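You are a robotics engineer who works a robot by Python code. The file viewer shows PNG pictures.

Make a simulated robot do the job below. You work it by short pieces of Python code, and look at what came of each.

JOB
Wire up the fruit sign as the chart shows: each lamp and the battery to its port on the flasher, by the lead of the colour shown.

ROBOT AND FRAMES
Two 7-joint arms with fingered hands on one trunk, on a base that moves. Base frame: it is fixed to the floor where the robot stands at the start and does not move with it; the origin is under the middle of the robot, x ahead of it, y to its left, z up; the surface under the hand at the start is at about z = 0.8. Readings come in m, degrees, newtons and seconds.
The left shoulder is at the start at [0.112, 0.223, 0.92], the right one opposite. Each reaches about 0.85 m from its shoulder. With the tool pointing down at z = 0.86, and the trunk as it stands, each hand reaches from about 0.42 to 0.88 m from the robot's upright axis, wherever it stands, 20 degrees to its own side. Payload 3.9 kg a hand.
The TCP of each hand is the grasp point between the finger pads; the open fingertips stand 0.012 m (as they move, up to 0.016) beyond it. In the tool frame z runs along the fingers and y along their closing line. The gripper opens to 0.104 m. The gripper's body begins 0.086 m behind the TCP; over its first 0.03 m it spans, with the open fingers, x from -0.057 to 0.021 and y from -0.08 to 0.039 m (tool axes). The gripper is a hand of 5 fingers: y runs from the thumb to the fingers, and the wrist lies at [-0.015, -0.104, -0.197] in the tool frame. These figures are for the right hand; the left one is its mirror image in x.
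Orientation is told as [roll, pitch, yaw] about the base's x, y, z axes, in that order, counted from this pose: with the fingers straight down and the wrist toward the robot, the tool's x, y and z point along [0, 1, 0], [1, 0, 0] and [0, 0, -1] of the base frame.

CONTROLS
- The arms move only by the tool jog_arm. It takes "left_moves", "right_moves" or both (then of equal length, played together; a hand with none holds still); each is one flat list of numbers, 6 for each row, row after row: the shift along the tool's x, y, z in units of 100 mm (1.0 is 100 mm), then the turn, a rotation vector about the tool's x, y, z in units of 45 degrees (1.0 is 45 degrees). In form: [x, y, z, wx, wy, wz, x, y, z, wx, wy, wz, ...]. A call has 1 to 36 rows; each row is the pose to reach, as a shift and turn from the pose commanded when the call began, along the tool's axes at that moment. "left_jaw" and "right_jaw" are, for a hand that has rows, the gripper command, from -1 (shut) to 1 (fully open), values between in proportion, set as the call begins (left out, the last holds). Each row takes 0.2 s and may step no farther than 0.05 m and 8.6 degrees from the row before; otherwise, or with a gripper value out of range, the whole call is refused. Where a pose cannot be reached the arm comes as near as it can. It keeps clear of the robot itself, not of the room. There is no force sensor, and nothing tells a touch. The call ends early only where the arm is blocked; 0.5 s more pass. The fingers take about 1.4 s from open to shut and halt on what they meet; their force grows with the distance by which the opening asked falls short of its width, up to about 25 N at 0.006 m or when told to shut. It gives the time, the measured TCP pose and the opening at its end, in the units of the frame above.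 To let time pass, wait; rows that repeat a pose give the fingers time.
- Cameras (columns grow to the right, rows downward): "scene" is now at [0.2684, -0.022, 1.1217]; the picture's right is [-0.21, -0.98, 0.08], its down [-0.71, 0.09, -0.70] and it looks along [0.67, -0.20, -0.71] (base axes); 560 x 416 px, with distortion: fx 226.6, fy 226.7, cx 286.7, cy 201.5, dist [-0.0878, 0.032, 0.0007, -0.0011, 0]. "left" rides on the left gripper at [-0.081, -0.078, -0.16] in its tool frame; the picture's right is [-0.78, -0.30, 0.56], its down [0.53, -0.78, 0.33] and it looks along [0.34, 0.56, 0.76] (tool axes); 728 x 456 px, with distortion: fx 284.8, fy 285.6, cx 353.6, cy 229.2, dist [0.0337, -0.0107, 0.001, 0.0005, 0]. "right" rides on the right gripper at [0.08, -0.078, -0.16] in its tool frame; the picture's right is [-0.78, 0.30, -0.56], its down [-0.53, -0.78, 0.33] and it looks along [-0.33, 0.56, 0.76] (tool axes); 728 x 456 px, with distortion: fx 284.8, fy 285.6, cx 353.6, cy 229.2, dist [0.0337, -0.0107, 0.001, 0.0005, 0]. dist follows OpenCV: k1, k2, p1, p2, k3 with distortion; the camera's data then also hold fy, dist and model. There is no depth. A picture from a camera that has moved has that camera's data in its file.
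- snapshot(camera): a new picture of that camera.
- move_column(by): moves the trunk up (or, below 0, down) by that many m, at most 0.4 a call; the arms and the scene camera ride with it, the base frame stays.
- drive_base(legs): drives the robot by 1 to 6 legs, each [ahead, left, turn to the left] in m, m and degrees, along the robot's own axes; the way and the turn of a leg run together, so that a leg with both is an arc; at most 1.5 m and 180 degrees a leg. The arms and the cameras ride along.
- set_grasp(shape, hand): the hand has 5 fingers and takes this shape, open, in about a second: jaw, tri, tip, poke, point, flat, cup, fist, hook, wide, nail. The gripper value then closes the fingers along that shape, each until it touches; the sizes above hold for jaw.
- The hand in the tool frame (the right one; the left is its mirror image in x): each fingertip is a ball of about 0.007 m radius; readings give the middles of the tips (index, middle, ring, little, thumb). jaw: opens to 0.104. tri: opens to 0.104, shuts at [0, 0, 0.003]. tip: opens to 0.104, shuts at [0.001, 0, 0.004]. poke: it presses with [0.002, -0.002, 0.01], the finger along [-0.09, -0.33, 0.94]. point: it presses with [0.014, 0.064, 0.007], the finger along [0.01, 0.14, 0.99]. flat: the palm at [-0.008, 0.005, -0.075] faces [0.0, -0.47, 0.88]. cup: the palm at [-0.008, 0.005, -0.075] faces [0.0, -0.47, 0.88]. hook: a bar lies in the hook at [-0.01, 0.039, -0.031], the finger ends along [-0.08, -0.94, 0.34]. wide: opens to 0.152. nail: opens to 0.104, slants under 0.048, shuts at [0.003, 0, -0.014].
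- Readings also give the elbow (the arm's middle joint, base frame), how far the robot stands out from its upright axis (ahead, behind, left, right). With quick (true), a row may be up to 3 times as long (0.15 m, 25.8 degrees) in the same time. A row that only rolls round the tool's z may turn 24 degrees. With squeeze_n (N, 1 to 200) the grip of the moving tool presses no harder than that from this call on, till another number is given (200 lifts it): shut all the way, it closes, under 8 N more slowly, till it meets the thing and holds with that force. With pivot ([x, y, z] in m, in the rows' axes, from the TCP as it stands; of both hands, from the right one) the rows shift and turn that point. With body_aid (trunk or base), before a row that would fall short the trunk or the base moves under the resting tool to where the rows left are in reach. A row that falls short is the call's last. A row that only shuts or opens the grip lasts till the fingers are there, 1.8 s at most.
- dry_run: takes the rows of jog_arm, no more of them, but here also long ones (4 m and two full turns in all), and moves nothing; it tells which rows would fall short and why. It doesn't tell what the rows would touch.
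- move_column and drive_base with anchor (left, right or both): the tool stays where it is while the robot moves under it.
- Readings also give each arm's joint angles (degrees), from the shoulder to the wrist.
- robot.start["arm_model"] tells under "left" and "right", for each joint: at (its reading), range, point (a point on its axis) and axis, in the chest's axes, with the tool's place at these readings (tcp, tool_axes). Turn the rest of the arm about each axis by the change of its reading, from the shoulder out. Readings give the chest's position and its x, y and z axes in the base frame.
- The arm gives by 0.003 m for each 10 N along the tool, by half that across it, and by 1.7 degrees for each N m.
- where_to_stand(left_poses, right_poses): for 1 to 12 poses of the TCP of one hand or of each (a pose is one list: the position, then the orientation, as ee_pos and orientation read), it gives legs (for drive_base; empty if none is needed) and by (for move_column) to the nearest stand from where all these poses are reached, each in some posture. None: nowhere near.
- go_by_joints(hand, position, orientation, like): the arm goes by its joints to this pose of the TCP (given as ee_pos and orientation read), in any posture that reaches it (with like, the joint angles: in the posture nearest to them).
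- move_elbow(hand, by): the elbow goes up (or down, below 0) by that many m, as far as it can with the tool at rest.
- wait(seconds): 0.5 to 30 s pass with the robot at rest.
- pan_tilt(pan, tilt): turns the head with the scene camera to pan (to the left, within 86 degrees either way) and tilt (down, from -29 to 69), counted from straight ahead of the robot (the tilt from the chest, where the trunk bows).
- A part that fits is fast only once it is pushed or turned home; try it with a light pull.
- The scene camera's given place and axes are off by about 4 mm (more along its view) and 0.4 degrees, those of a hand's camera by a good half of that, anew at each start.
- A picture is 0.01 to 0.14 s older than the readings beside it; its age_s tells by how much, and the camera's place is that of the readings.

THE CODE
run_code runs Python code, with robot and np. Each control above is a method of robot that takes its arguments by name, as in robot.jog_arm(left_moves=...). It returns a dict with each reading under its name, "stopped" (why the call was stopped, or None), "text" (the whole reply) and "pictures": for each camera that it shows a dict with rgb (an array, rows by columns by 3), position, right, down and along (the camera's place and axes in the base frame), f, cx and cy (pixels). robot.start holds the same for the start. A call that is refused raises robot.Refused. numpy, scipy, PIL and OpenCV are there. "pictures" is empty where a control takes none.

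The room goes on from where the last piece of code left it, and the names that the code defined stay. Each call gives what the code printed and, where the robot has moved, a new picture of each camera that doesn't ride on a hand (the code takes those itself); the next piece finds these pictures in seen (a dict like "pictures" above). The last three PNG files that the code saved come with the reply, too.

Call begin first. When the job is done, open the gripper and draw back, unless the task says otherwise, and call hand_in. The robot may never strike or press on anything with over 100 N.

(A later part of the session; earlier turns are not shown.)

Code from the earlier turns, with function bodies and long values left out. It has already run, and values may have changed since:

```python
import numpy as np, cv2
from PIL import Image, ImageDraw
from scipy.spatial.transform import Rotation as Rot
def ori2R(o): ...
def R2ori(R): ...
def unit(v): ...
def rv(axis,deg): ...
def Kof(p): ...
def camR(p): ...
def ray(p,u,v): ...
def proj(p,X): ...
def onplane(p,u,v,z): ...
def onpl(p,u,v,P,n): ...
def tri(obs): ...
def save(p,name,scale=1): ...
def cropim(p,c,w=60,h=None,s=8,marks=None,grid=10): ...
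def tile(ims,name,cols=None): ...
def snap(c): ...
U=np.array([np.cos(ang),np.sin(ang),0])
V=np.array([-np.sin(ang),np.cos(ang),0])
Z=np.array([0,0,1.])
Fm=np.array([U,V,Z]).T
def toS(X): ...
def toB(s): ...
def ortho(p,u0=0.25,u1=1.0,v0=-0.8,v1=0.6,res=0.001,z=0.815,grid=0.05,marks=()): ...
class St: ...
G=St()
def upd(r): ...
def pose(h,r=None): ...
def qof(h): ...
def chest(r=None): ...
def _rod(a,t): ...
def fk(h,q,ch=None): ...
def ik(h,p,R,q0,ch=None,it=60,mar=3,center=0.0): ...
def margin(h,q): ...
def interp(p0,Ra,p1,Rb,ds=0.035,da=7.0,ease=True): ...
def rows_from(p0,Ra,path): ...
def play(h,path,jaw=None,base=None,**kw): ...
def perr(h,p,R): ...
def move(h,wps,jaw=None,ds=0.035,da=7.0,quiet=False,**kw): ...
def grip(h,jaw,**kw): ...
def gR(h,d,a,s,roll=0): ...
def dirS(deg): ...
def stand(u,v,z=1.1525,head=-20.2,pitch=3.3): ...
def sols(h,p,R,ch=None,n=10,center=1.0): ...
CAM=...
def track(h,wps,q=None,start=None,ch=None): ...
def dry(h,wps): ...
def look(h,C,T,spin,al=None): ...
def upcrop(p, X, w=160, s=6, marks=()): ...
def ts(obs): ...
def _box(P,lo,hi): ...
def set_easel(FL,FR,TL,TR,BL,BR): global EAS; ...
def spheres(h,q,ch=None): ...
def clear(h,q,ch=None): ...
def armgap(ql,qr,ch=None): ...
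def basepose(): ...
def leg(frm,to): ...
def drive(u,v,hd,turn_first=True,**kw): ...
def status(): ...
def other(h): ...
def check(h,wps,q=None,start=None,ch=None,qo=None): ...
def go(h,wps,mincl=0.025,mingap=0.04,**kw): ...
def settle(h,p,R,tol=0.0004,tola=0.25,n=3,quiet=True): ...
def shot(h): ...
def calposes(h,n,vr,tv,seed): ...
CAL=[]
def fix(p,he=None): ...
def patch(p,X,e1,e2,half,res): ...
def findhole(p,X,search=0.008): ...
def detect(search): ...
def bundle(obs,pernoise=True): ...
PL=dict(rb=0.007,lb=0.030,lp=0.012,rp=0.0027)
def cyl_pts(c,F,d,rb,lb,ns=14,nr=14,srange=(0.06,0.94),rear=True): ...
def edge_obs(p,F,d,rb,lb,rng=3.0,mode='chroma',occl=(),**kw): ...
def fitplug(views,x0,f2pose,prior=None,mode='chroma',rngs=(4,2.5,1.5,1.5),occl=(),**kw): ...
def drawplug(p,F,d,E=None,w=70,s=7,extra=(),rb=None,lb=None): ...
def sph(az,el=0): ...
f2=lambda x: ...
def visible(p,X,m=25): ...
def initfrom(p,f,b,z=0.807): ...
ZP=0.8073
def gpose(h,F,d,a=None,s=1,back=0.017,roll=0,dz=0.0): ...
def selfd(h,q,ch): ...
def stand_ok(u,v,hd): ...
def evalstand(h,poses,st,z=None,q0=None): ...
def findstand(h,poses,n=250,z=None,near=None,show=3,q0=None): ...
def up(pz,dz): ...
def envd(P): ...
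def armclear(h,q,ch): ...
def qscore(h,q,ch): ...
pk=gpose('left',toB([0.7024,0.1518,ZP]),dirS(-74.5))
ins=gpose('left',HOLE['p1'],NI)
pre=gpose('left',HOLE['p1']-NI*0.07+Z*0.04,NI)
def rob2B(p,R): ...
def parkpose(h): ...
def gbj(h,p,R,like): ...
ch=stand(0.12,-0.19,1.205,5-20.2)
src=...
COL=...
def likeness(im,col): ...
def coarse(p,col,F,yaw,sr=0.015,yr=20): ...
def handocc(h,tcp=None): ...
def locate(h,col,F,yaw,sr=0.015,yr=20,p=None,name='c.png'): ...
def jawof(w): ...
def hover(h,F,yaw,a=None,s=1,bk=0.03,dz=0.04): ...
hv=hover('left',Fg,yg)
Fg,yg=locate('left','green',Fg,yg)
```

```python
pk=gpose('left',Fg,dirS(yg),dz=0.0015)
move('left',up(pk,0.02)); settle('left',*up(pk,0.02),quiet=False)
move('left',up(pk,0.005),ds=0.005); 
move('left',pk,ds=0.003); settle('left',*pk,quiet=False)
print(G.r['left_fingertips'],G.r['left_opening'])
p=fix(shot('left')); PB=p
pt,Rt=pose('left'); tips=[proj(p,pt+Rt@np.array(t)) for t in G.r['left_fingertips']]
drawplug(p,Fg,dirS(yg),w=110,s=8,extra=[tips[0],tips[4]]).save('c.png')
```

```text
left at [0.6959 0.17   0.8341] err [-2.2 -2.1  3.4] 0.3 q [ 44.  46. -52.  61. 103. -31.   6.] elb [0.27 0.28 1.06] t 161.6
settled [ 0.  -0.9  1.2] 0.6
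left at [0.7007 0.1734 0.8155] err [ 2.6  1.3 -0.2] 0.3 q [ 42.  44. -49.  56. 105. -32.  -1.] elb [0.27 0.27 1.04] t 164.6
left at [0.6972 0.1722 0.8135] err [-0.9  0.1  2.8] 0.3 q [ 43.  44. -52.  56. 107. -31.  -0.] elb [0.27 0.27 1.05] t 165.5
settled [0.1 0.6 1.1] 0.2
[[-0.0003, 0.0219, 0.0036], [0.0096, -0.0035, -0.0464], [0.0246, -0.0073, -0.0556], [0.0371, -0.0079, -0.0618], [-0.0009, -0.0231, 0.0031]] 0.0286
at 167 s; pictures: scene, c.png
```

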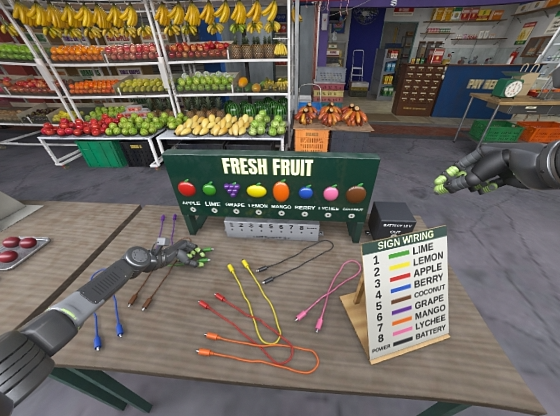

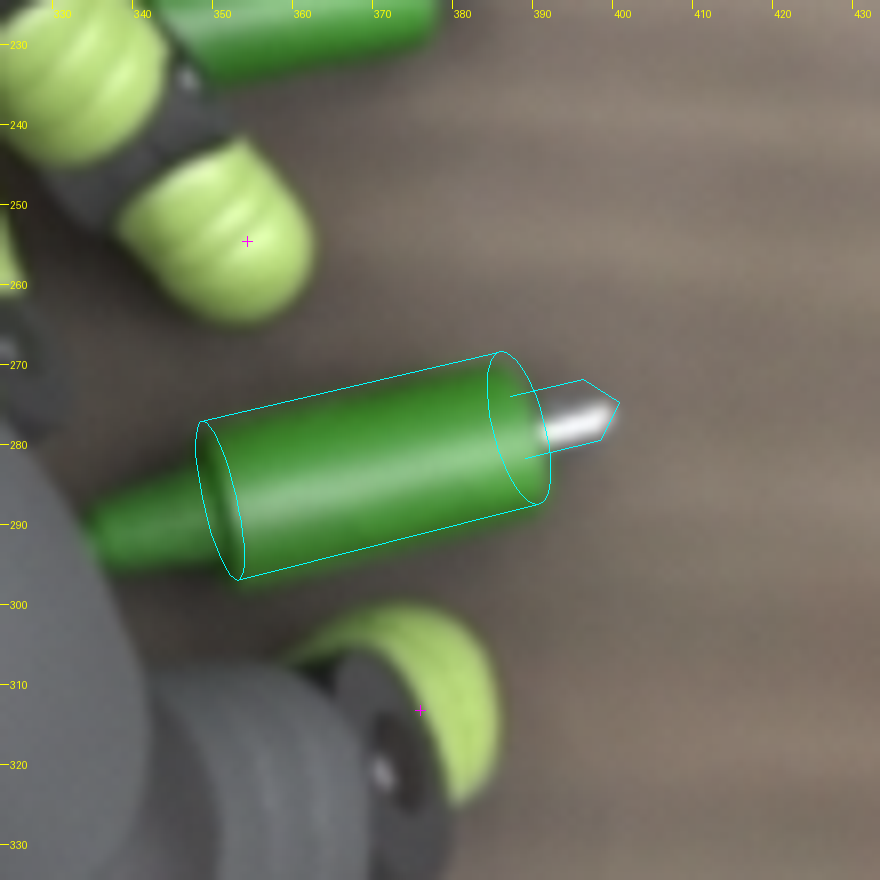

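```python
h='right'; p0,Ra=pose(h); cmd=np.zeros(3)
def rel(dS,n=1,hold=0):
    global cmd
    d=Ra.T@toB(np.array(dS)/1000.); rows=[]
    for i in list(range(1,n+1))+[n]*hold: rows+=list(d*i/n/0.1)+[0,0,0]
    t=G.r['clock']; r=upd(robot.jog_arm(right_moves=[float(x) for x in rows])); cmd=cmd+dS
    print('cmd',cmd,'err',((pose(h)[0]-p0)@Fm*1000-cmd).round(1),'ori',r['right_orientation'],'dt',round(r['clock']-t,1),'chest',r['chest position'],'L',perr('left',*pk))
def wt():
    r=upd(robot.wait(seconds=1.0)); print('   wait err',((pose(h)[0]-p0)@Fm*1000-cmd).round(1),'ori',r['right_orientation'],'L',perr('left',*pk))
wt()
rel([0,0,20],2); wt(); wt()
rel([0,0,-1]); wt()
rel([0,0,-1]); rel([0,0,-1]); rel([0,0,-1]); rel([0,0,-1]); wt()
rel([0,1,0]); rel([0,1,0]); rel([0,1,0]); rel([0,-1,0]); rel([0,-1,0]); rel([0,-1,0]);
rel([-20,0,0],10); wt(); rel([20,0,0],10); wt(); rel([0,0,0]); rel([0,0,0],1,5)
```

```text
wait err [ 0.6 -0.2 -0.2] ori [41.9, 0.3, -45.4] L (array([-1.3, -1.7, -2.8]), 0.3)
cmd [ 0.  0. 20.] err [2.6 2.5 0.9] ori [41.9, 0.3, -45.4] dt 1.5 chest [0.0226, -0.2126, 1.2188] L (array([ 0.3, -1.5, -0.6]), 0.2)
   wait err [2.7 2.5 0.9] ori [41.9, 0.2, -45.4] L (array([ 0.3, -1.5, -0.6]), 0.2)
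   wait err [2.7 2.5 0.9] ori [41.9, 0.2, -45.4] L (array([ 0.3, -1.5, -0.6]), 0.2)
cmd [ 0.  0. 19.] err [2.3 1.8 1.4] ori [41.9, 0.2, -45.4] dt 0.4 chest [0.0226, -0.2126, 1.2188] L (array([ 0.2, -1.5, -0.6]), 0.2)
   wait err [3.  1.3 1.2] ori [41.9, 0.2, -45.4] L (array([ 0.3, -1.5, -0.6]), 0.2)
cmd [ 0.  0. 18.] err [2.1 1.4 0.9] ori [41.9, 0.2, -45.4] dt 0.7 chest [0.0225, -0.2126, 1.2188] L (array([ 0.3, -1.5, -0.6]), 0.2)
cmd [ 0.  0. 17.] err [2.2 0.2 0.2] ori [41.9, 0.3, -45.4] dt 0.4 chest [0.0225, -0.2126, 1.2188] L (array([ 0.2, -1.5, -0.6]), 0.2)
cmd [ 0.  0. 16.] err [2.1 2.3 1.6] ori [41.9, 0.3, -45.4] dt 0.4 chest [0.0225, -0.2126, 1.2188] L (array([ 0.3, -1.5, -0.6]), 0.2)
cmd [ 0.  0. 15.] err [1.2 1.1 0.6] ori [41.9, 0.3, -45.4] dt 0.5 chest [0.0225, -0.2126, 1.2188] L (array([ 0.2, -1.5, -0.6]), 0.2)
   wait err [1.2 1.1 0.8] ori [41.9, 0.3, -45.4] L (array([ 0.3, -1.5, -0.6]), 0.2)
cmd [ 0.  1. 15.] err [2.5 2.3 1.3] ori [41.9, 0.3, -45.4] dt 0.8 chest [0.0226, -0.2126, 1.2188] L (array([ 0.3, -1.5, -0.6]), 0.2)
cmd [ 0.  2. 15.] err [0.8 3.1 1.2] ori [41.9, 0.2, -45.4] dt 0.5 chest [0.0226, -0.2126, 1.2188] L (array([ 0.3, -1.5, -0.6]), 0.2)
cmd [ 0.  3. 15.] err [1.4 1.3 0.6] ori [41.9, 0.2, -45.4] dt 0.4 chest [0.0226, -0.2126, 1.2188] L (array([ 0.3, -1.5, -0.6]), 0.2)
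cmd [ 0.  2. 15.] err [2.3 2.1 0.7] ori [41.9, 0.3, -45.4] dt 0.4 chest [0.0225, -0.2126, 1.2188] L (array([ 0.2, -1.5, -0.6]), 0.2)
cmd [ 0.  1. 15.] err [0.5 2.6 0.6] ori [41.9, 0.3, -45.4] dt 0.4 chest [0.0225, -0.2126, 1.2188] L (array([ 0.2, -1.5, -0.6]), 0.2)
cmd [ 0.  0. 15.] err [0.9 1.7 0.8] ori [41.9, 0.2, -45.4] dt 0.6 chest [0.0225, -0.2126, 1.2188] L (array([ 0.2, -1.5, -0.6]), 0.2)
cmd [-20.   0.  15.] err [-0.1  1.6  1.6] ori [41.9, 0.2, -45.4] dt 2.4 chest [0.0224, -0.2126, 1.2188] L (array([ 0.2, -1.5, -0.6]), 0.2)
   wait err [0.4 0.7 0.7] ori [41.9, 0.3, -45.4] L (array([ 0.2, -1.5, -0.6]), 0.2)
cmd [ 0.  0. 15.] err [-0.2  1.1  0.6] ori [42.0, 0.1, -45.3] dt 2.3 chest [0.0226, -0.2126, 1.2188] L (array([ 0.3, -1.5, -0.6]), 0.2)
   wait err [-0.2  0.9  0.6] ori [42.0, 0.0, -45.3] L (array([ 0.2, -1.5, -0.6]), 0.2)
cmd [ 0.  0. 15.] err [-0.3  0.8  0.6] ori [42.0, -0.1, -45.3] dt 0.2 chest [0.0225, -0.2126, 1.2188] L (array([ 0.2, -1.5, -0.6]), 0.2)
cmd [ 0.  0. 15.] err [-0.2  0.9  0.6] ori [42.0, -0.1, -45.3] dt 1.3 chest [0.0225, -0.2126, 1.2188] L (array([ 0.2, -1.5, -0.6]), 0.2)
at 188 s; pictures: scene
```

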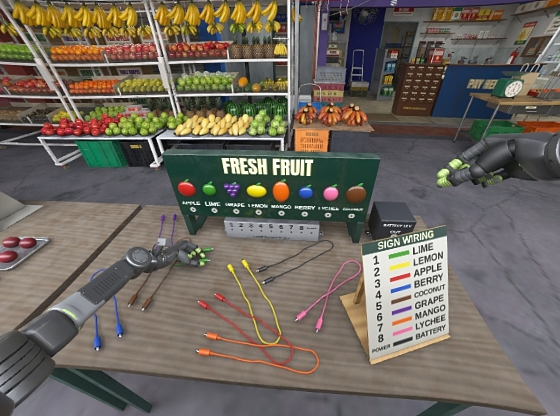

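```python
CT={}
for h in ('left','right'):
    ps=[(p['position']-p['tcp'][0])@p['tcp'][1] for p in CAL if p['hand']==h]; Rs=Rot.from_matrix([p['tcp'][1].T@camR(p) for p in CAL if p['hand']==h])
    print(h,np.mean(ps,0),np.std(ps,0)*1000,np.degrees((Rs*Rs.mean().inv()).as_rotvec()).std(0)); CT[h]=(np.mean(ps,0),Rs.mean().as_matrix())
src=r'''
def tcp_of(p):
    raw=p.get('raw',p); c,Rc=CT[p['hand']]; R=camR(raw)@Rc.T; return np.array(raw['position'])-R@c,R
'''
open('h10.py','a').write(src); exec(src)
h='right'; p0,Ra=tcp_of(shot(h)); cmd=np.zeros(3)
def rep(tag):
    pc,Rc=tcp_of(shot(h)); pl_,Rl_=tcp_of(shot('left'))
    print(tag,cmd,'read',((pose(h)[0]-p0)@Fm*1000-cmd).round(1),'cam',((pc-p0)@Fm*1000-cmd).round(1),np.degrees(Rot.from_matrix(Rc@Ra.T).as_rotvec()).round(2),'Lcam',((pl_-pk[0])@Fm*1000).round(1))
def rel(dS,n=1,hold=0):
    global cmd
    d=Ra.T@toB(np.array(dS)/1000.); rows=[]
    for i in list(range(1,n+1))+[n]*hold: rows+=list(d*i/n/0.1)+[0,0,0]
    r=upd(robot.jog_arm(right_moves=[float(x) for x in rows])); cmd=cmd+dS; rep('cmd ')
def wt(): upd(robot.wait(seconds=1.0)); rep('wait')
wt()
rel([0,0,20],2); wt()
rel([0,0,-1]); wt()
rel([0,0,-1]); rel([0,0,-1]); rel([0,0,-1]); rel([0,0,-1]); wt()
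rel([0,1,0]); rel([0,1,0]); rel([0,1,0]); rel([0,-1,0]); rel([0,-1,0]); rel([0,-1,0]);
rel([-20,0,0],10); wt(); rel([20,0,0],10); wt()
```

```text
left [-0.0815 -0.0782 -0.1598] [0.4963 0.4745 0.8465] [0.0859 0.1153 0.0706]
right [ 0.0801 -0.0785 -0.1609] [0.9539 0.8483 0.6583] [0.0432 0.1079 0.0609]
wait [0. 0. 0.] read [ 1.1 -0.   1.5] cam [0. 0. 0.] [0. 0. 0.] Lcam [ 1.   0.1 -1.5]
cmd  [ 0.  0. 20.] read [3.7 2.3 2.5] cam [3.8 1.2 2.2] [ 0.03  0.03 -0.03] Lcam [ 1.2  0.1 -1.5]
wait [ 0.  0. 20.] read [3.  1.7 1.5] cam [3.2 2.3 1.1] [-0.02  0.12  0.01] Lcam [ 1.1  0.1 -1.5]
cmd  [ 0.  0. 19.] read [3.6 1.4 0.4] cam [3.9 1.  1.2] [-0.04 -0.02 -0.02] Lcam [ 1.1  0.1 -1.5]
wait [ 0.  0. 19.] read [3.7 1.4 0.6] cam [4.  1.  1.4] [-0.05 -0.04 -0.03] Lcam [ 1.1  0.1 -1.5]
cmd  [ 0.  0. 18.] read [2.2 1.7 1. ] cam [ 3.   0.9 -0.3] [-0.08  0.    0.04] Lcam [ 1.1  0.1 -1.5]
cmd  [ 0.  0. 17.] read [1.6 1.  2. ] cam [2.3 1.5 1.6] [-0.01 -0.06  0.05] Lcam [ 1.1  0.1 -1.5]
cmd  [ 0.  0. 16.] read [ 2.8 -0.  -0. ] cam [1.7 2.  0.8] [ 0.01 -0.03  0.01] Lcam [ 1.1  0.1 -1.5]
cmd  [ 0.  0. 15.] read [ 1.4 -0.6  2.1] cam [1.3 1.3 2. ] [0.02 0.02 0.02] Lcam [ 1.   0.1 -1.5]
wait [ 0.  0. 15.] read [ 1.5 -0.6  2.3] cam [1.  0.2 1.6] [-0.03  0.03  0.08] Lcam [ 1.1  0.1 -1.5]
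cmd  [ 0.  1. 15.] read [ 1.2 -0.6  1.5] cam [ 2.6 -0.6  1.1] [-0.06  0.12  0.11] Lcam [ 1.1  0.1 -1.5]
cmd  [ 0.  2. 15.] read [2.7 0.8 1.1] cam [1.7 0.7 2.1] [0.04 0.04 0.12] Lcam [ 1.1  0.1 -1.5]
cmd  [ 0.  3. 15.] read [2.2 0.  1.4] cam [ 1.2 -0.   2.4] [0.04 0.05 0.11] Lcam [ 1.1  0.1 -1.5]
cmd  [ 0.  2. 15.] read [2.2 1.1 1.5] cam [1.3 0.9 1.1] [ 0.08 -0.02  0.05] Lcam [ 1.1  0.1 -1.5]
cmd  [ 0.  1. 15.] read [ 2.7 -0.3  0.8] cam [2.1 0.4 2.1] [-0.01  0.07  0.17] Lcam [ 1.   0.1 -1.5]
cmd  [ 0.  0. 15.] read [ 2.4 -0.1  0.9] cam [3.5 0.1 1.9] [-0.08 -0.06  0.1 ] Lcam [ 1.1  0.1 -1.5]
cmd  [-20.   0.  15.] read [1.8 0.2 1.4] cam [1.  1.6 1.1] [ 0.02 -0.02  0.08] Lcam [ 0.9  0.1 -1.5]
wait [-20.   0.  15.] read [2.1 0.2 1.3] cam [1.3 1.6 1. ] [0.04 0.01 0.08] Lcam [ 1.   0.1 -1.5]
cmd  [ 0.  0. 15.] read [2.5 0.1 1.7] cam [2.1 2.  0.2] [ 0.02 -0.02  0.03] Lcam [ 1.   0.1 -1.5]
wait [ 0.  0. 15.] read [ 2.3 -0.   1.8] cam [1.9 2.  0.4] [ 0.04 -0.05  0.01] Lcam [ 1.   0.  -1.5]
at 205 s; pictures: scene
```

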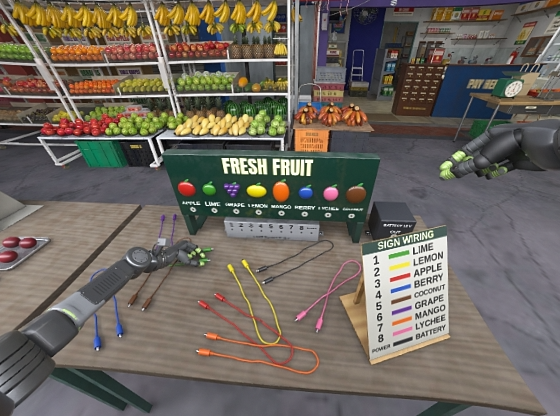

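```python
print(grip('left',-1)); upd(robot.wait(seconds=0.5)); print(G.r['left_opening'],G.r['left_fingertips'],perr('left',*pk))
p1_=fix(shot('left'))
move('left',up(pose('left'),0.04),ds=0.01); print(G.r['left_opening'],G.r['left_fingertips'])
p2_=fix(shot('left'))
tile([cropim(q,(368,282),90,s=7) for q in (PB,p1_,p2_)],'c.png')
```

```text
0.0149
0.0148 [[-0.0004, 0.0097, 0.0015], [0.008, -0.0035, -0.0579], [0.0248, -0.0055, -0.065], [0.0369, -0.0062, -0.0705], [-0.0026, -0.0117, 0.0017]] (array([ 0.3, -1.6, -1. ]), 0.2)
left at [0.6968 0.1692 0.8451] err [-1.5 -1.3 -4.6] 0.4 q [ 45.  48. -54.  63. 102. -31.   9.] elb [0.27 0.28 1.06] t 207.8
0.0 [[-0.0012, 0.0072, 0.0046], [0.0092, -0.0035, -0.0473], [0.025, -0.0072, -0.0559], [0.0354, -0.0084, -0.0613], [-0.0001, -0.0075, 0.0026]]
at 208 s; pictures: scene, c.png
```

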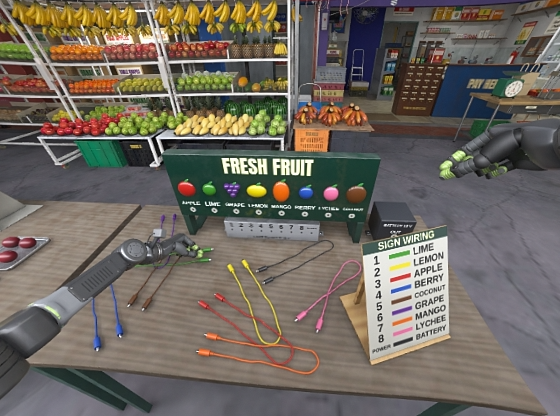

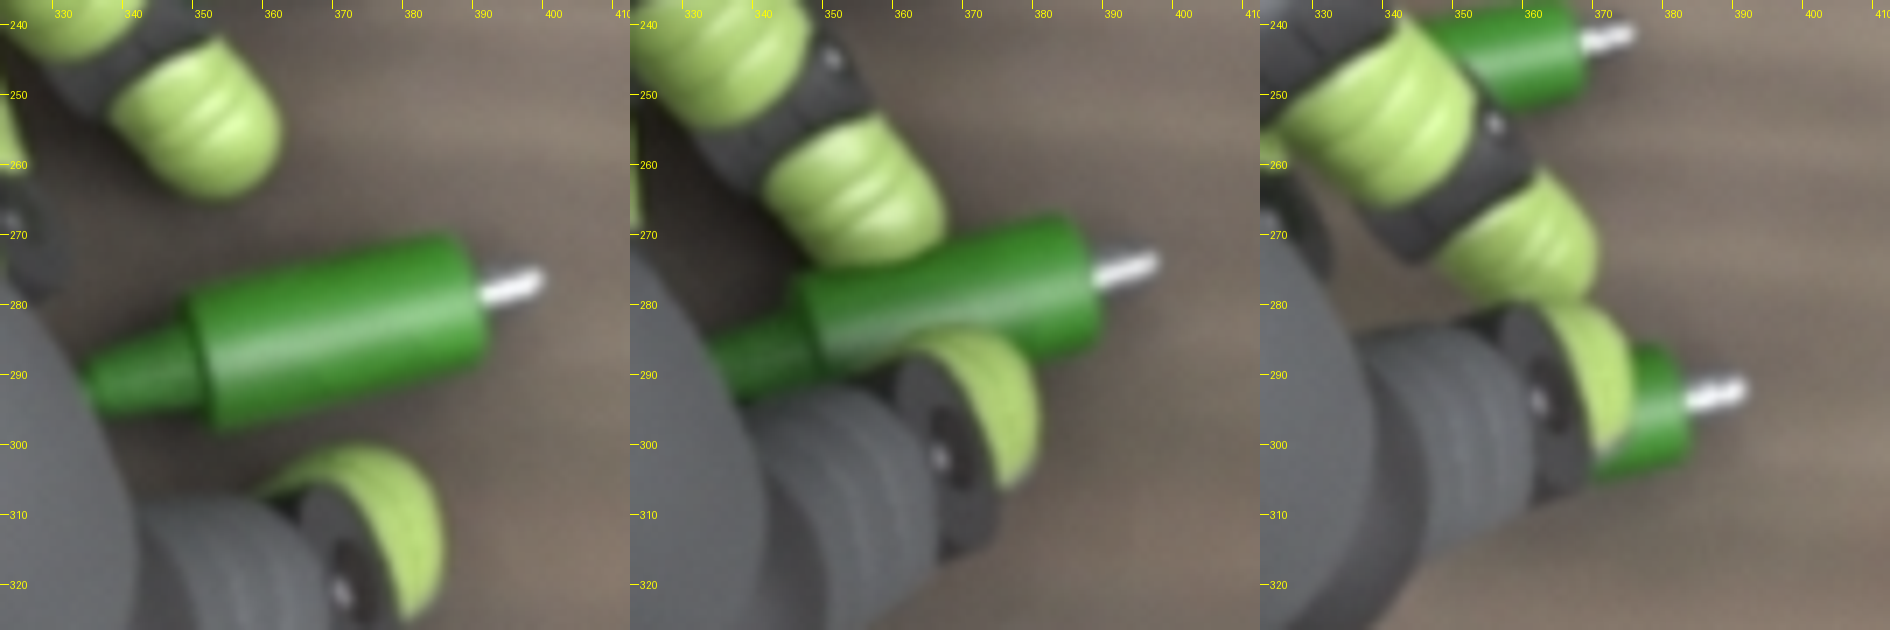

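```python
src=r'''
G.cmd={}
def meas(h):
    p,R=pose(h); pc,Rc=tcp_of(shot(h)); return (p+pc)/2,Rot.from_matrix([R,Rc,Rc]).mean().as_matrix()
def sync(h=None):
    for k in ([h] if h else ['left','right']): G.cmd[k]=meas(k)
def cmdp(h): return G.cmd[h]
def move(h,wps,jaw=None,ds=0.035,da=7.0,quiet=False,hold=0,**kw):
    if isinstance(wps,tuple): wps=[wps]
    p0,Ra=cmdp(h); path=[]
    for p,R in wps:
        R=Ra if R is None else R; p=p0 if p is None else np.array(p,float)
        path+=interp(p0,Ra,p,R,ds,da); p0,Ra=p,R
    path+=[path[-1]]*hold
    r=play(h,path,jaw,base=cmdp(h),**kw); G.cmd[h]=(p0,Ra)
    if r['stopped']: print(r['text']); sync(h); raise Exception('stopped')
    if not quiet: print(h,'at',toS(pose(h)[0]),'err',*perr(h,p0,Ra),'q',qof(h).round(0),'open',r[h+'_opening'],'t',r['clock'])
    return r
def go(h,wps,mincl=0.02,mingap=0.04,**kw):
    if isinstance(wps,tuple): wps=[wps]
    p0,Ra=cmdp(h); W=[]
    for p,R in wps:
        p0=p0 if p is None else np.array(p,float); Ra=Ra if R is None else R; W.append((p0,Ra))
    c=check(h,W)
    if c['err']>0.004 or c['cl'][0]<mincl or c['gap']<mingap: raise Exception('unsafe %s'%c)
    return move(h,W,**kw)
_drive=drive
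def drive(*a,**k):
    r=_drive(*a,**k); sync(); return r
_gbj=gbj
def gbj(*a):
    _gbj(*a); sync()
def merr(h):
    p,R=meas(h); return ((p-cmdp(h)[0])@Fm*1000).round(1)
def findlook(h,T,Cs,n=400,mincl=0.035,mingap=0.06,qo=None,via=0.12,seed=0):
    rs=np.random.RandomState(seed); best=None; sg=1 if h=='right' else -1
    for k in range(n):
        C=Cs(rs); p,R=look(h,C,T,rs.uniform(0,360),al=[sg*rs.uniform(-0.05,0.4),rs.uniform(0.0,0.6),0.9])
        s=toS(p)
        if s[0]>0.76 or s[2]<0.87: continue
        a=np.degrees(Rot.from_matrix(R@cmdp(h)[1].T).magnitude())
        if a>120: continue
        W=[(p+Z*via,R),(p,R)] if via else [(p,R)]
        c=check(h,W,qo=qo)
        if c['err']>0.002 or c['mar']<6 or c['cl'][0]<mincl or c['gap']<mingap: continue
        sc=np.linalg.norm(C-T)+a*0.0003
        if best is None or sc<best[0]: best=(sc,W,c,toS(C))
    print(best and (best[2],best[3])); return best and best[1]
'''
open('h11.py','w').write(src); exec(src)
sync()
grip('left',jawof(0.03))
T=Fg-dirS(yg)*0.017
W=findlook('right',T,lambda rs:T+dirS(yg+rs.uniform(-15,15))*rs.uniform(0.22,0.34)+Z*rs.uniform(0.04,0.09),n=1500)
```

```text
None
at 213 s; pictures: scene
```

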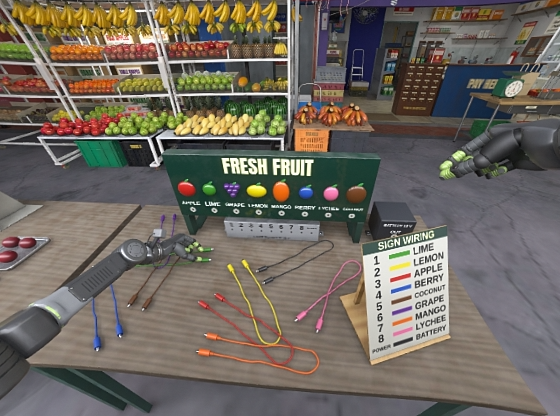

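```python
move('left',up(cmdp('left'),0.08))
drive(0.10,0.10,0,anchor='left'); status()
W=findlook('right',T,lambda rs:T+dirS(yg+rs.uniform(-20,10))*rs.uniform(0.22,0.34)+Z*rs.uniform(0.04,0.09),n=1500)
```

```text
left at [0.6988 0.1674 0.926 ] err [ 1.7 -2.6  2.1] 0.2 q [ 54.  55. -59.  73.  96. -35.  24.] open 0.0259 t 214.5
base [ 0.107  0.099 -0.6  ] t 222.0
base [ 0.107  0.099 -0.6  ] chest z 1.2183 gap 0.342
  left [0.6975 0.1596 0.9246] [ 53.  33. -62.  91.  35. -46.  87.] (0.109, 'palm-sign') open 0.0259
  right [ 0.5225 -0.1721  1.2619] [ 88.  77. -46. 125.  81. -81.  93.] (0.181, 'palm-easel') open 0.0152
None
at 222 s; pictures: scene
```

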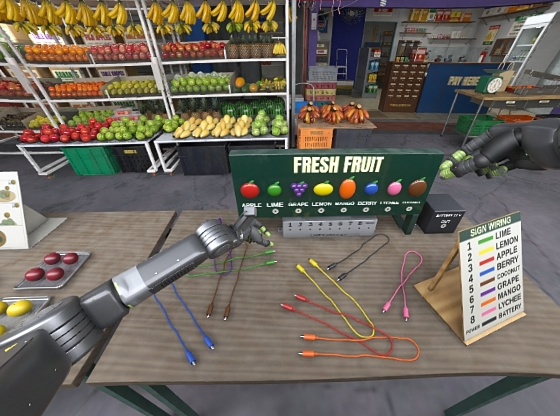

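```python
go('right',(toB([0.58,-0.05,1.08]),gR('right',dirS(50),55,1)))
W=findlook('right',T,lambda rs:T+dirS(rs.uniform(-105,-85))*rs.uniform(0.22,0.34)+Z*rs.uniform(0.04,0.10),n=2500,via=0.05,mingap=0.03)
```

```text
right at [ 0.5804 -0.0515  1.082 ] err [ 0.4 -1.5  2. ] 0.3 q [ 61.  58. -64. 136.  22. -74. 135.] open 0.0152 t 224.8
({'q': array([ 45.0998,  20.4565, -52.2354,  59.871 , 115.481 , -72.8526, 116.4421]), 'err': np.float64(0.0), 'mar': 12, 'cl': (0.071, 'cam-table'), 'gap': 0.041}, array([ 0.6891, -0.0539,  0.8903]))
at 225 s; pictures: scene
```

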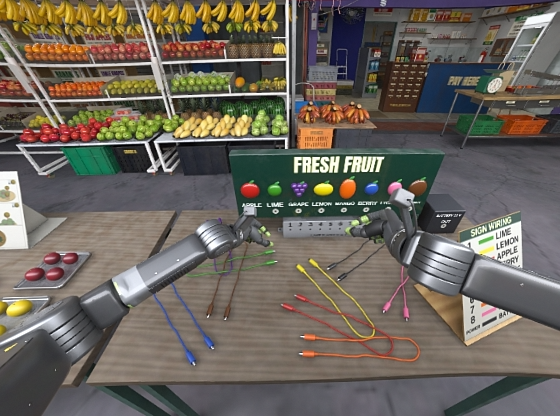

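```python
go('left',hover('left',Fg,yg)); Fg,yg=locate('left','green',Fg,yg,name=None)
pk=gpose('left',Fg,dirS(yg),dz=0.0015)
move('left',[up(pk,0.03),up(pk,0.008)]); print(merr('left'))
W=findlook('right',T,lambda rs:T+dirS(rs.uniform(-105,-85))*rs.uniform(0.22,0.34)+Z*rs.uniform(0.035,0.07),n=2500,via=0.05,mingap=0.05)
print(toS(W[-1][0]))
go('right',W)
def obs_view(X,w=70,s=9,marks=()):
    p=fix(shot('right')); return p,upcrop(p,X,w=w,s=s,marks=marks)
def tipsW(h):
    pt,Rt=meas(h); return [pt+Rt@np.array(t) for t in G.r[h+'_fingertips']]
p,im=obs_view(T,w=110,s=8,marks=tipsW('left')+[Fg]); im.save('c.png')
```

```text
left at [0.6914 0.2005 0.8509] err [ 1.2 -0.6  1.7] 0.2 q [ 45.  36. -62.  85.  32. -34.  84.] open 0.0259 t 226.8
green coarse 0.73 F [0.7031 0.1497 0.8073] yaw -78.0 n 48 res 0.09
left at [0.6995 0.168  0.8202] err [ 0.2 -1.5  1.5] 0.1 q [ 46.  30. -65.  76.  34. -29.  80.] open 0.0259 t 227.9
[ 0.8 -1.2  1.3]
({'q': array([ 46.7799,  28.9453, -58.3236,  59.5886, 120.8807, -85.5875, 111.6074]), 'err': np.float64(0.0), 'mar': 12, 'cl': (0.038, 'fore-easel'), 'gap': 0.131}, array([ 0.671 , -0.1124,  0.8748]))
[0.5492 0.04   0.8714]
right at [0.545  0.042  0.8729] err [-4.2  2.   1.5] 0.3 q [ 45.  30. -56.  63. 119. -85. 113.] open 0.0152 t 233.0
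at 233 s; pictures: scene, c.png
```

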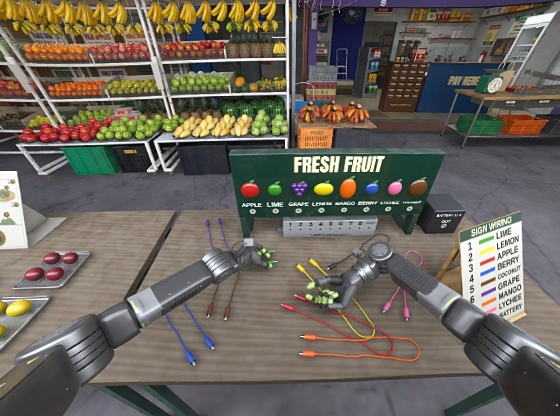

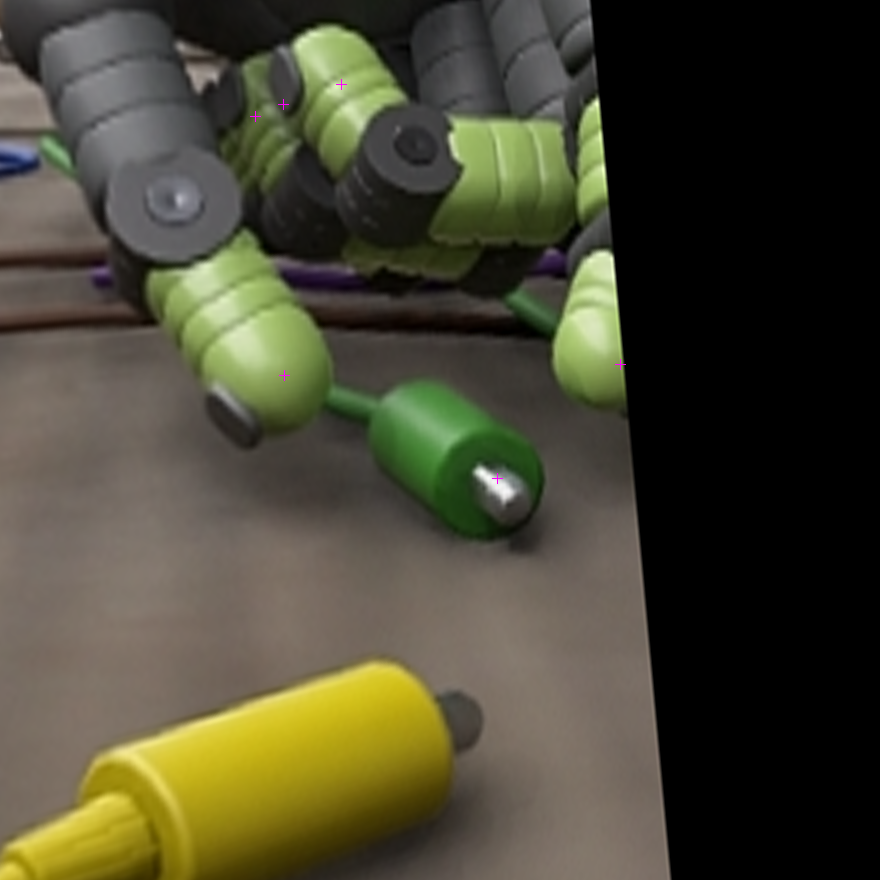

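```python
pr,Rr_=cmdp('right'); Cc=pr+Rr_@CAM['right'][0]; Rn=rv(Z,-9)@Rr_
go('right',(Cc-Rn@CAM['right'][0],Rn))
ims=[]
for dz in (0.004,0.002,0.0,-0.002):
    move('left',up(pk,dz),ds=0.002,quiet=True,hold=1); print(dz,merr('left'),G.r['left_fingertips'][0],G.r['left_fingertips'][4])
    p,im=obs_view(T,w=80,s=6); ims.append(im)
tile(ims,'c.png',cols=2)
```

```text
right at [0.5724 0.0579 0.8724] err [-2.2  0.7  1. ] 0.2 q [ 44.  30. -56.  65. 120. -76. 118.] open 0.0152 t 233.9
0.004 [ 1.1 -0.3  1.2] [-0.0001, 0.0213, 0.0048] [0.0004, -0.0225, 0.0028]
0.002 [ 1.4 -1.2  3.1] [-0.0001, 0.0213, 0.0048] [0.0004, -0.0225, 0.0028]
0.0 [1.7 0.1 1.7] [-0.0001, 0.0213, 0.0048] [0.0004, -0.0225, 0.0028]
-0.002 [ 1.  -0.3  3.3] [-0.0001, 0.0213, 0.0048] [0.0004, -0.0225, 0.0028]
at 236 s; pictures: scene, c.png
```

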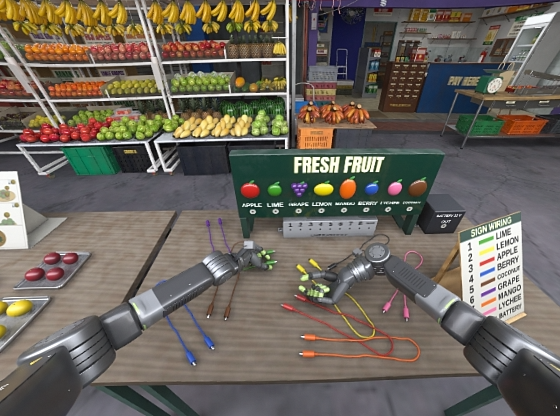

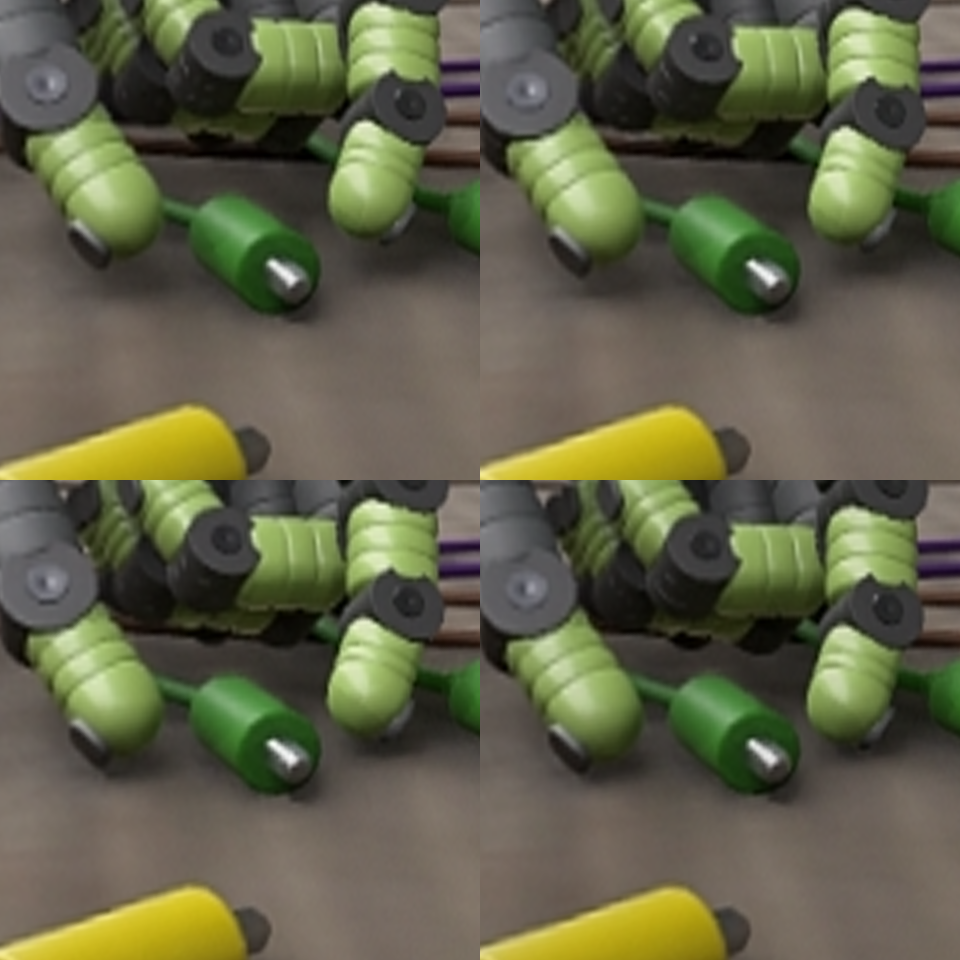

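```python
ims=[]
def log(tag):
    print(tag,merr('left'),G.r['left_opening'],G.r['left_fingertips'][0],G.r['left_fingertips'][4]); p,im=obs_view(T+Z*0.005,w=80,s=6); ims.append(im)
grip('left',-1,squeeze_n=5); log('5N')
upd(robot.wait(seconds=1)); log('wait')
move('left',up(pk,0.004),ds=0.003,quiet=True); log('up4')
move('left',up(pk,0.016),ds=0.004,quiet=True); log('up16')
tile(ims,'c.png',cols=2)
```

```text
5N [ 0.8 -0.4  3.2] 0.0056 [-0.0012, 0.0106, 0.005] [-0.0009, -0.0145, 0.0036]
wait [ 0.7 -0.5  2.8] 0.0058 [-0.0014, 0.0085, 0.0053] [-0.0011, -0.0146, 0.0024]
up4 [0.  0.6 1.3] 0.0054 [-0.0014, 0.0085, 0.0053] [0.0001, -0.0148, 0.0035]
up16 [1.2 0.7 2.2] 0.0056 [-0.0014, 0.0085, 0.0053] [-0.0009, -0.015, 0.003]
at 240 s; pictures: scene, c.png
```

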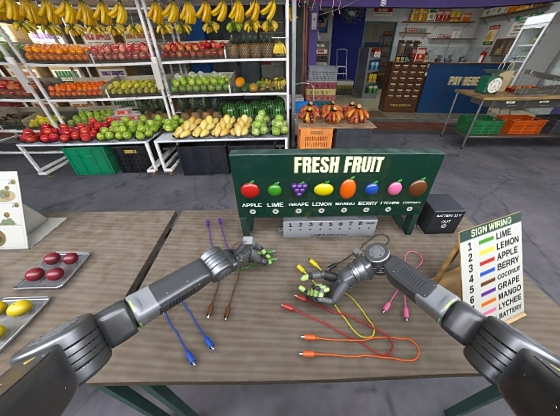

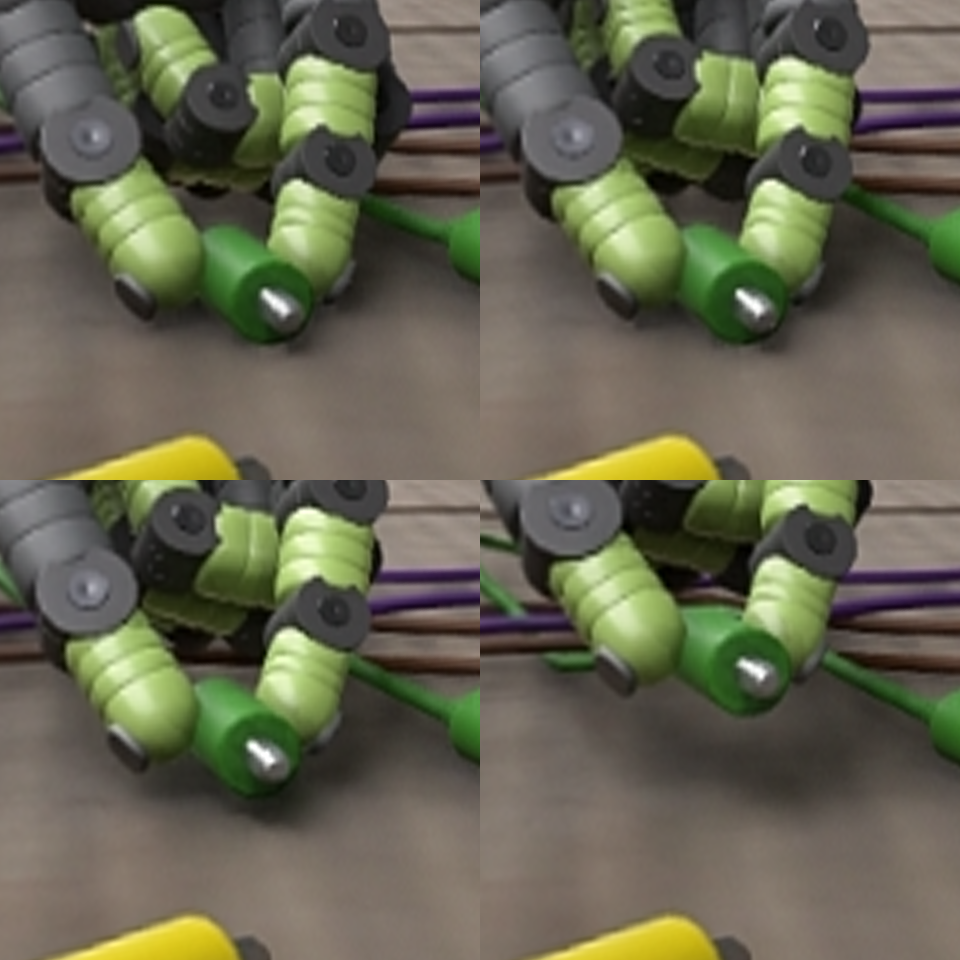

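```python
ims=[]
def log(tag):
    print(tag,merr('left'),G.r['left_opening'],G.r['left_fingertips'][0],G.r['left_fingertips'][4]); p,im=obs_view(T+Z*0.012,w=80,s=5); ims.append(im); ims.append(cropim(shot('left'),(368,282),80,s=5))
for n in (5,8,12,16):
    grip('left',-1,squeeze_n=n); upd(robot.wait(seconds=1)); log('%dN'%n)
tile(ims,'c.png',cols=4)
```

```text
5N [1.3 0.6 2.2] 0.0056 [-0.0014, 0.0085, 0.0053] [-0.0009, -0.015, 0.003]
8N [1.3 0.6 2.2] 0.0055 [-0.0014, 0.0085, 0.0053] [-0.0009, -0.015, 0.003]
12N [1.4 0.6 2.2] 0.0058 [-0.0014, 0.0085, 0.0053] [-0.0014, -0.0143, 0.0029]
16N [1.4 0.6 2.2] 0.006 [-0.0014, 0.0085, 0.0053] [-0.0014, -0.0143, 0.0029]
at 246 s; pictures: scene, c.png
```

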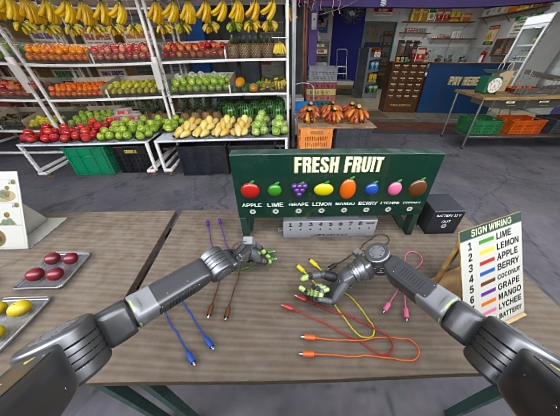

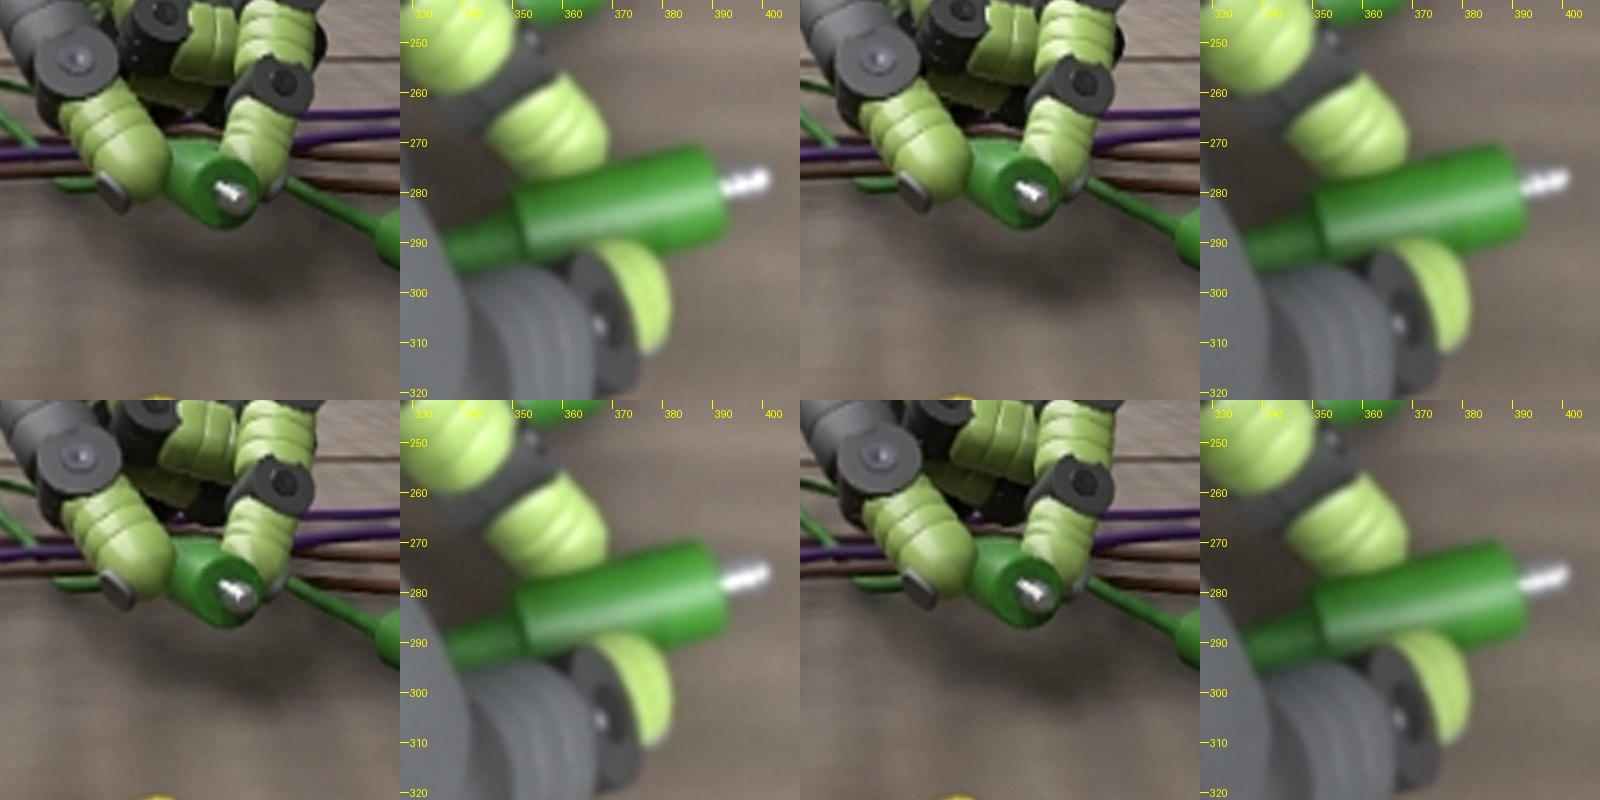

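```python
pl_=fix(shot('left')); pr_=fix(shot('right')); pt,Rt=tcp_of(pl_)
Ft,e=tri([(pl_,389.5,277.5),(pr_,*proj(pr_,onpl(pl_,389.5,277.5,pt+Z*(-0.002),Z)))]); 
f5=lambda x:(x[:3],sph(x[3],x[4]),PL['rb'],PL['lb'])
x0=np.r_[onpl(pl_,389.5,277.5,pt+Z*(-0.003),Z),np.radians(yg),0.1]
x,s,E=fitplug([pl_,pr_],x0,f5,rngs=(4,3,2,1.5,1.5),occl=handocc('left',(pt,Rt)))
F,d=f5(x)[:2]; print(toS(F),np.degrees(x[3:]),[e['ok'].sum() for e in E])
T_=np.array(G.r['left_fingertips']); Rg=np.array([dirS(yg),np.cross(Z,dirS(yg)),Z]).T
for k in (0,4):
    c=pt+Rt@T_[k]; t=(c-F)@d; print('tip',k,'along',round(t*1000,1),'off',((c-F-t*d)@Rg*1000).round(1))
tile([drawplug(p,F,d,e,w=70,s=9) for p,e in zip([pl_,pr_],E)],'c.png')
```

```text
[0.7035 0.1484 0.8238] [-83.8766   6.9246] [np.int64(31), np.int64(22)]
tip 0 along -19.0 off [0.5 9.1 3.8]
tip 4 along -18.0 off [ -2.1 -13.6   5.5]
at 246 s; pictures: c.png
```

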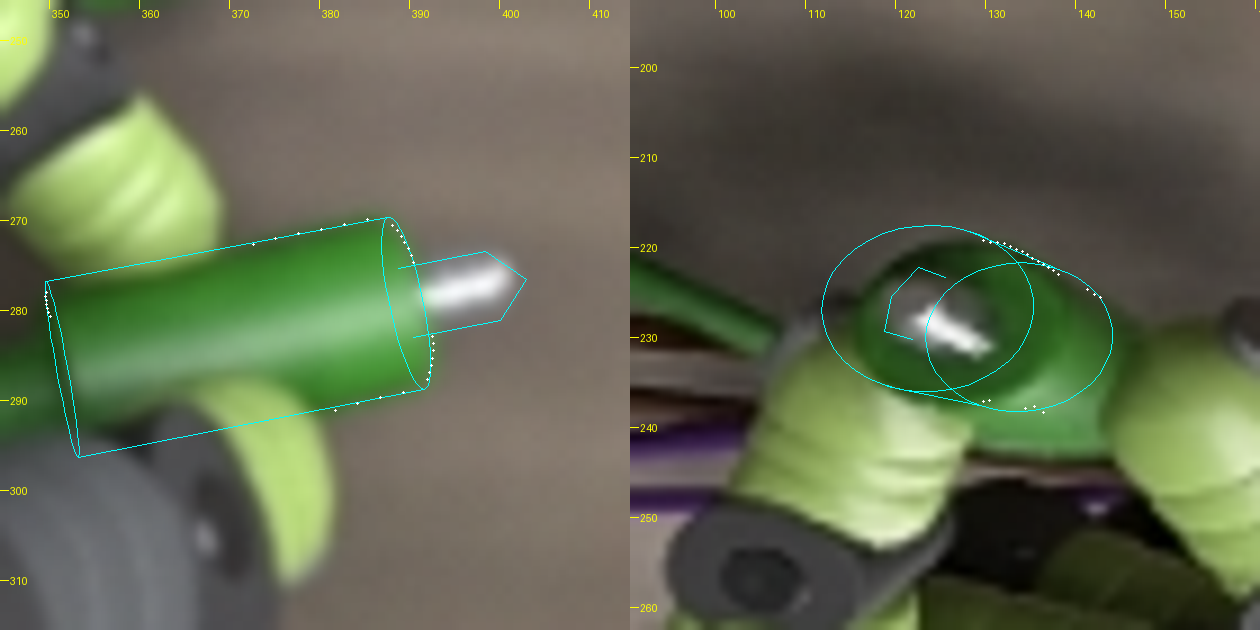

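```python
Ft,e=tri([(pl_,389.7,279.3),(pr_,127,228)]); Bt,e2=tri([(pl_,351.5,286.5),(pr_,137,234.5)]); print(toS(Ft),e,toS(Bt),e2)
d=unit(Ft-Bt); x0=np.r_[Ft,np.arctan2(d@V,d@U),np.arcsin(d[2])]; print(np.degrees(x0[3:]))
F=Ft
for k in (0,4):
    c=pt+Rt@T_[k]; t=(c-F)@d; print('tip',k,'along',round(t*1000,1),'off',((c-F-t*d)@Rg*1000).round(1))
tp=lambda p:[proj(p,pt+Rt@T_[k]) for k in (0,4)]
tile([drawplug(p,F,d,None,w=70,s=9,extra=tp(p)) for p in [pl_,pr_]],'c.png')
```

```text
[0.7021 0.1487 0.8248] [[0.0, 0.9], [-1.0, 0.3]] [0.6986 0.1759 0.8242] [[0.0, 0.3], [-0.3, 0.1]]
[-82.5084   1.3827]
tip 0 along -18.6 off [ 0.8 10.8  0.9]
tip 4 along -18.3 off [ -1.  -12.    2.7]
at 246 s; pictures: c.png
```

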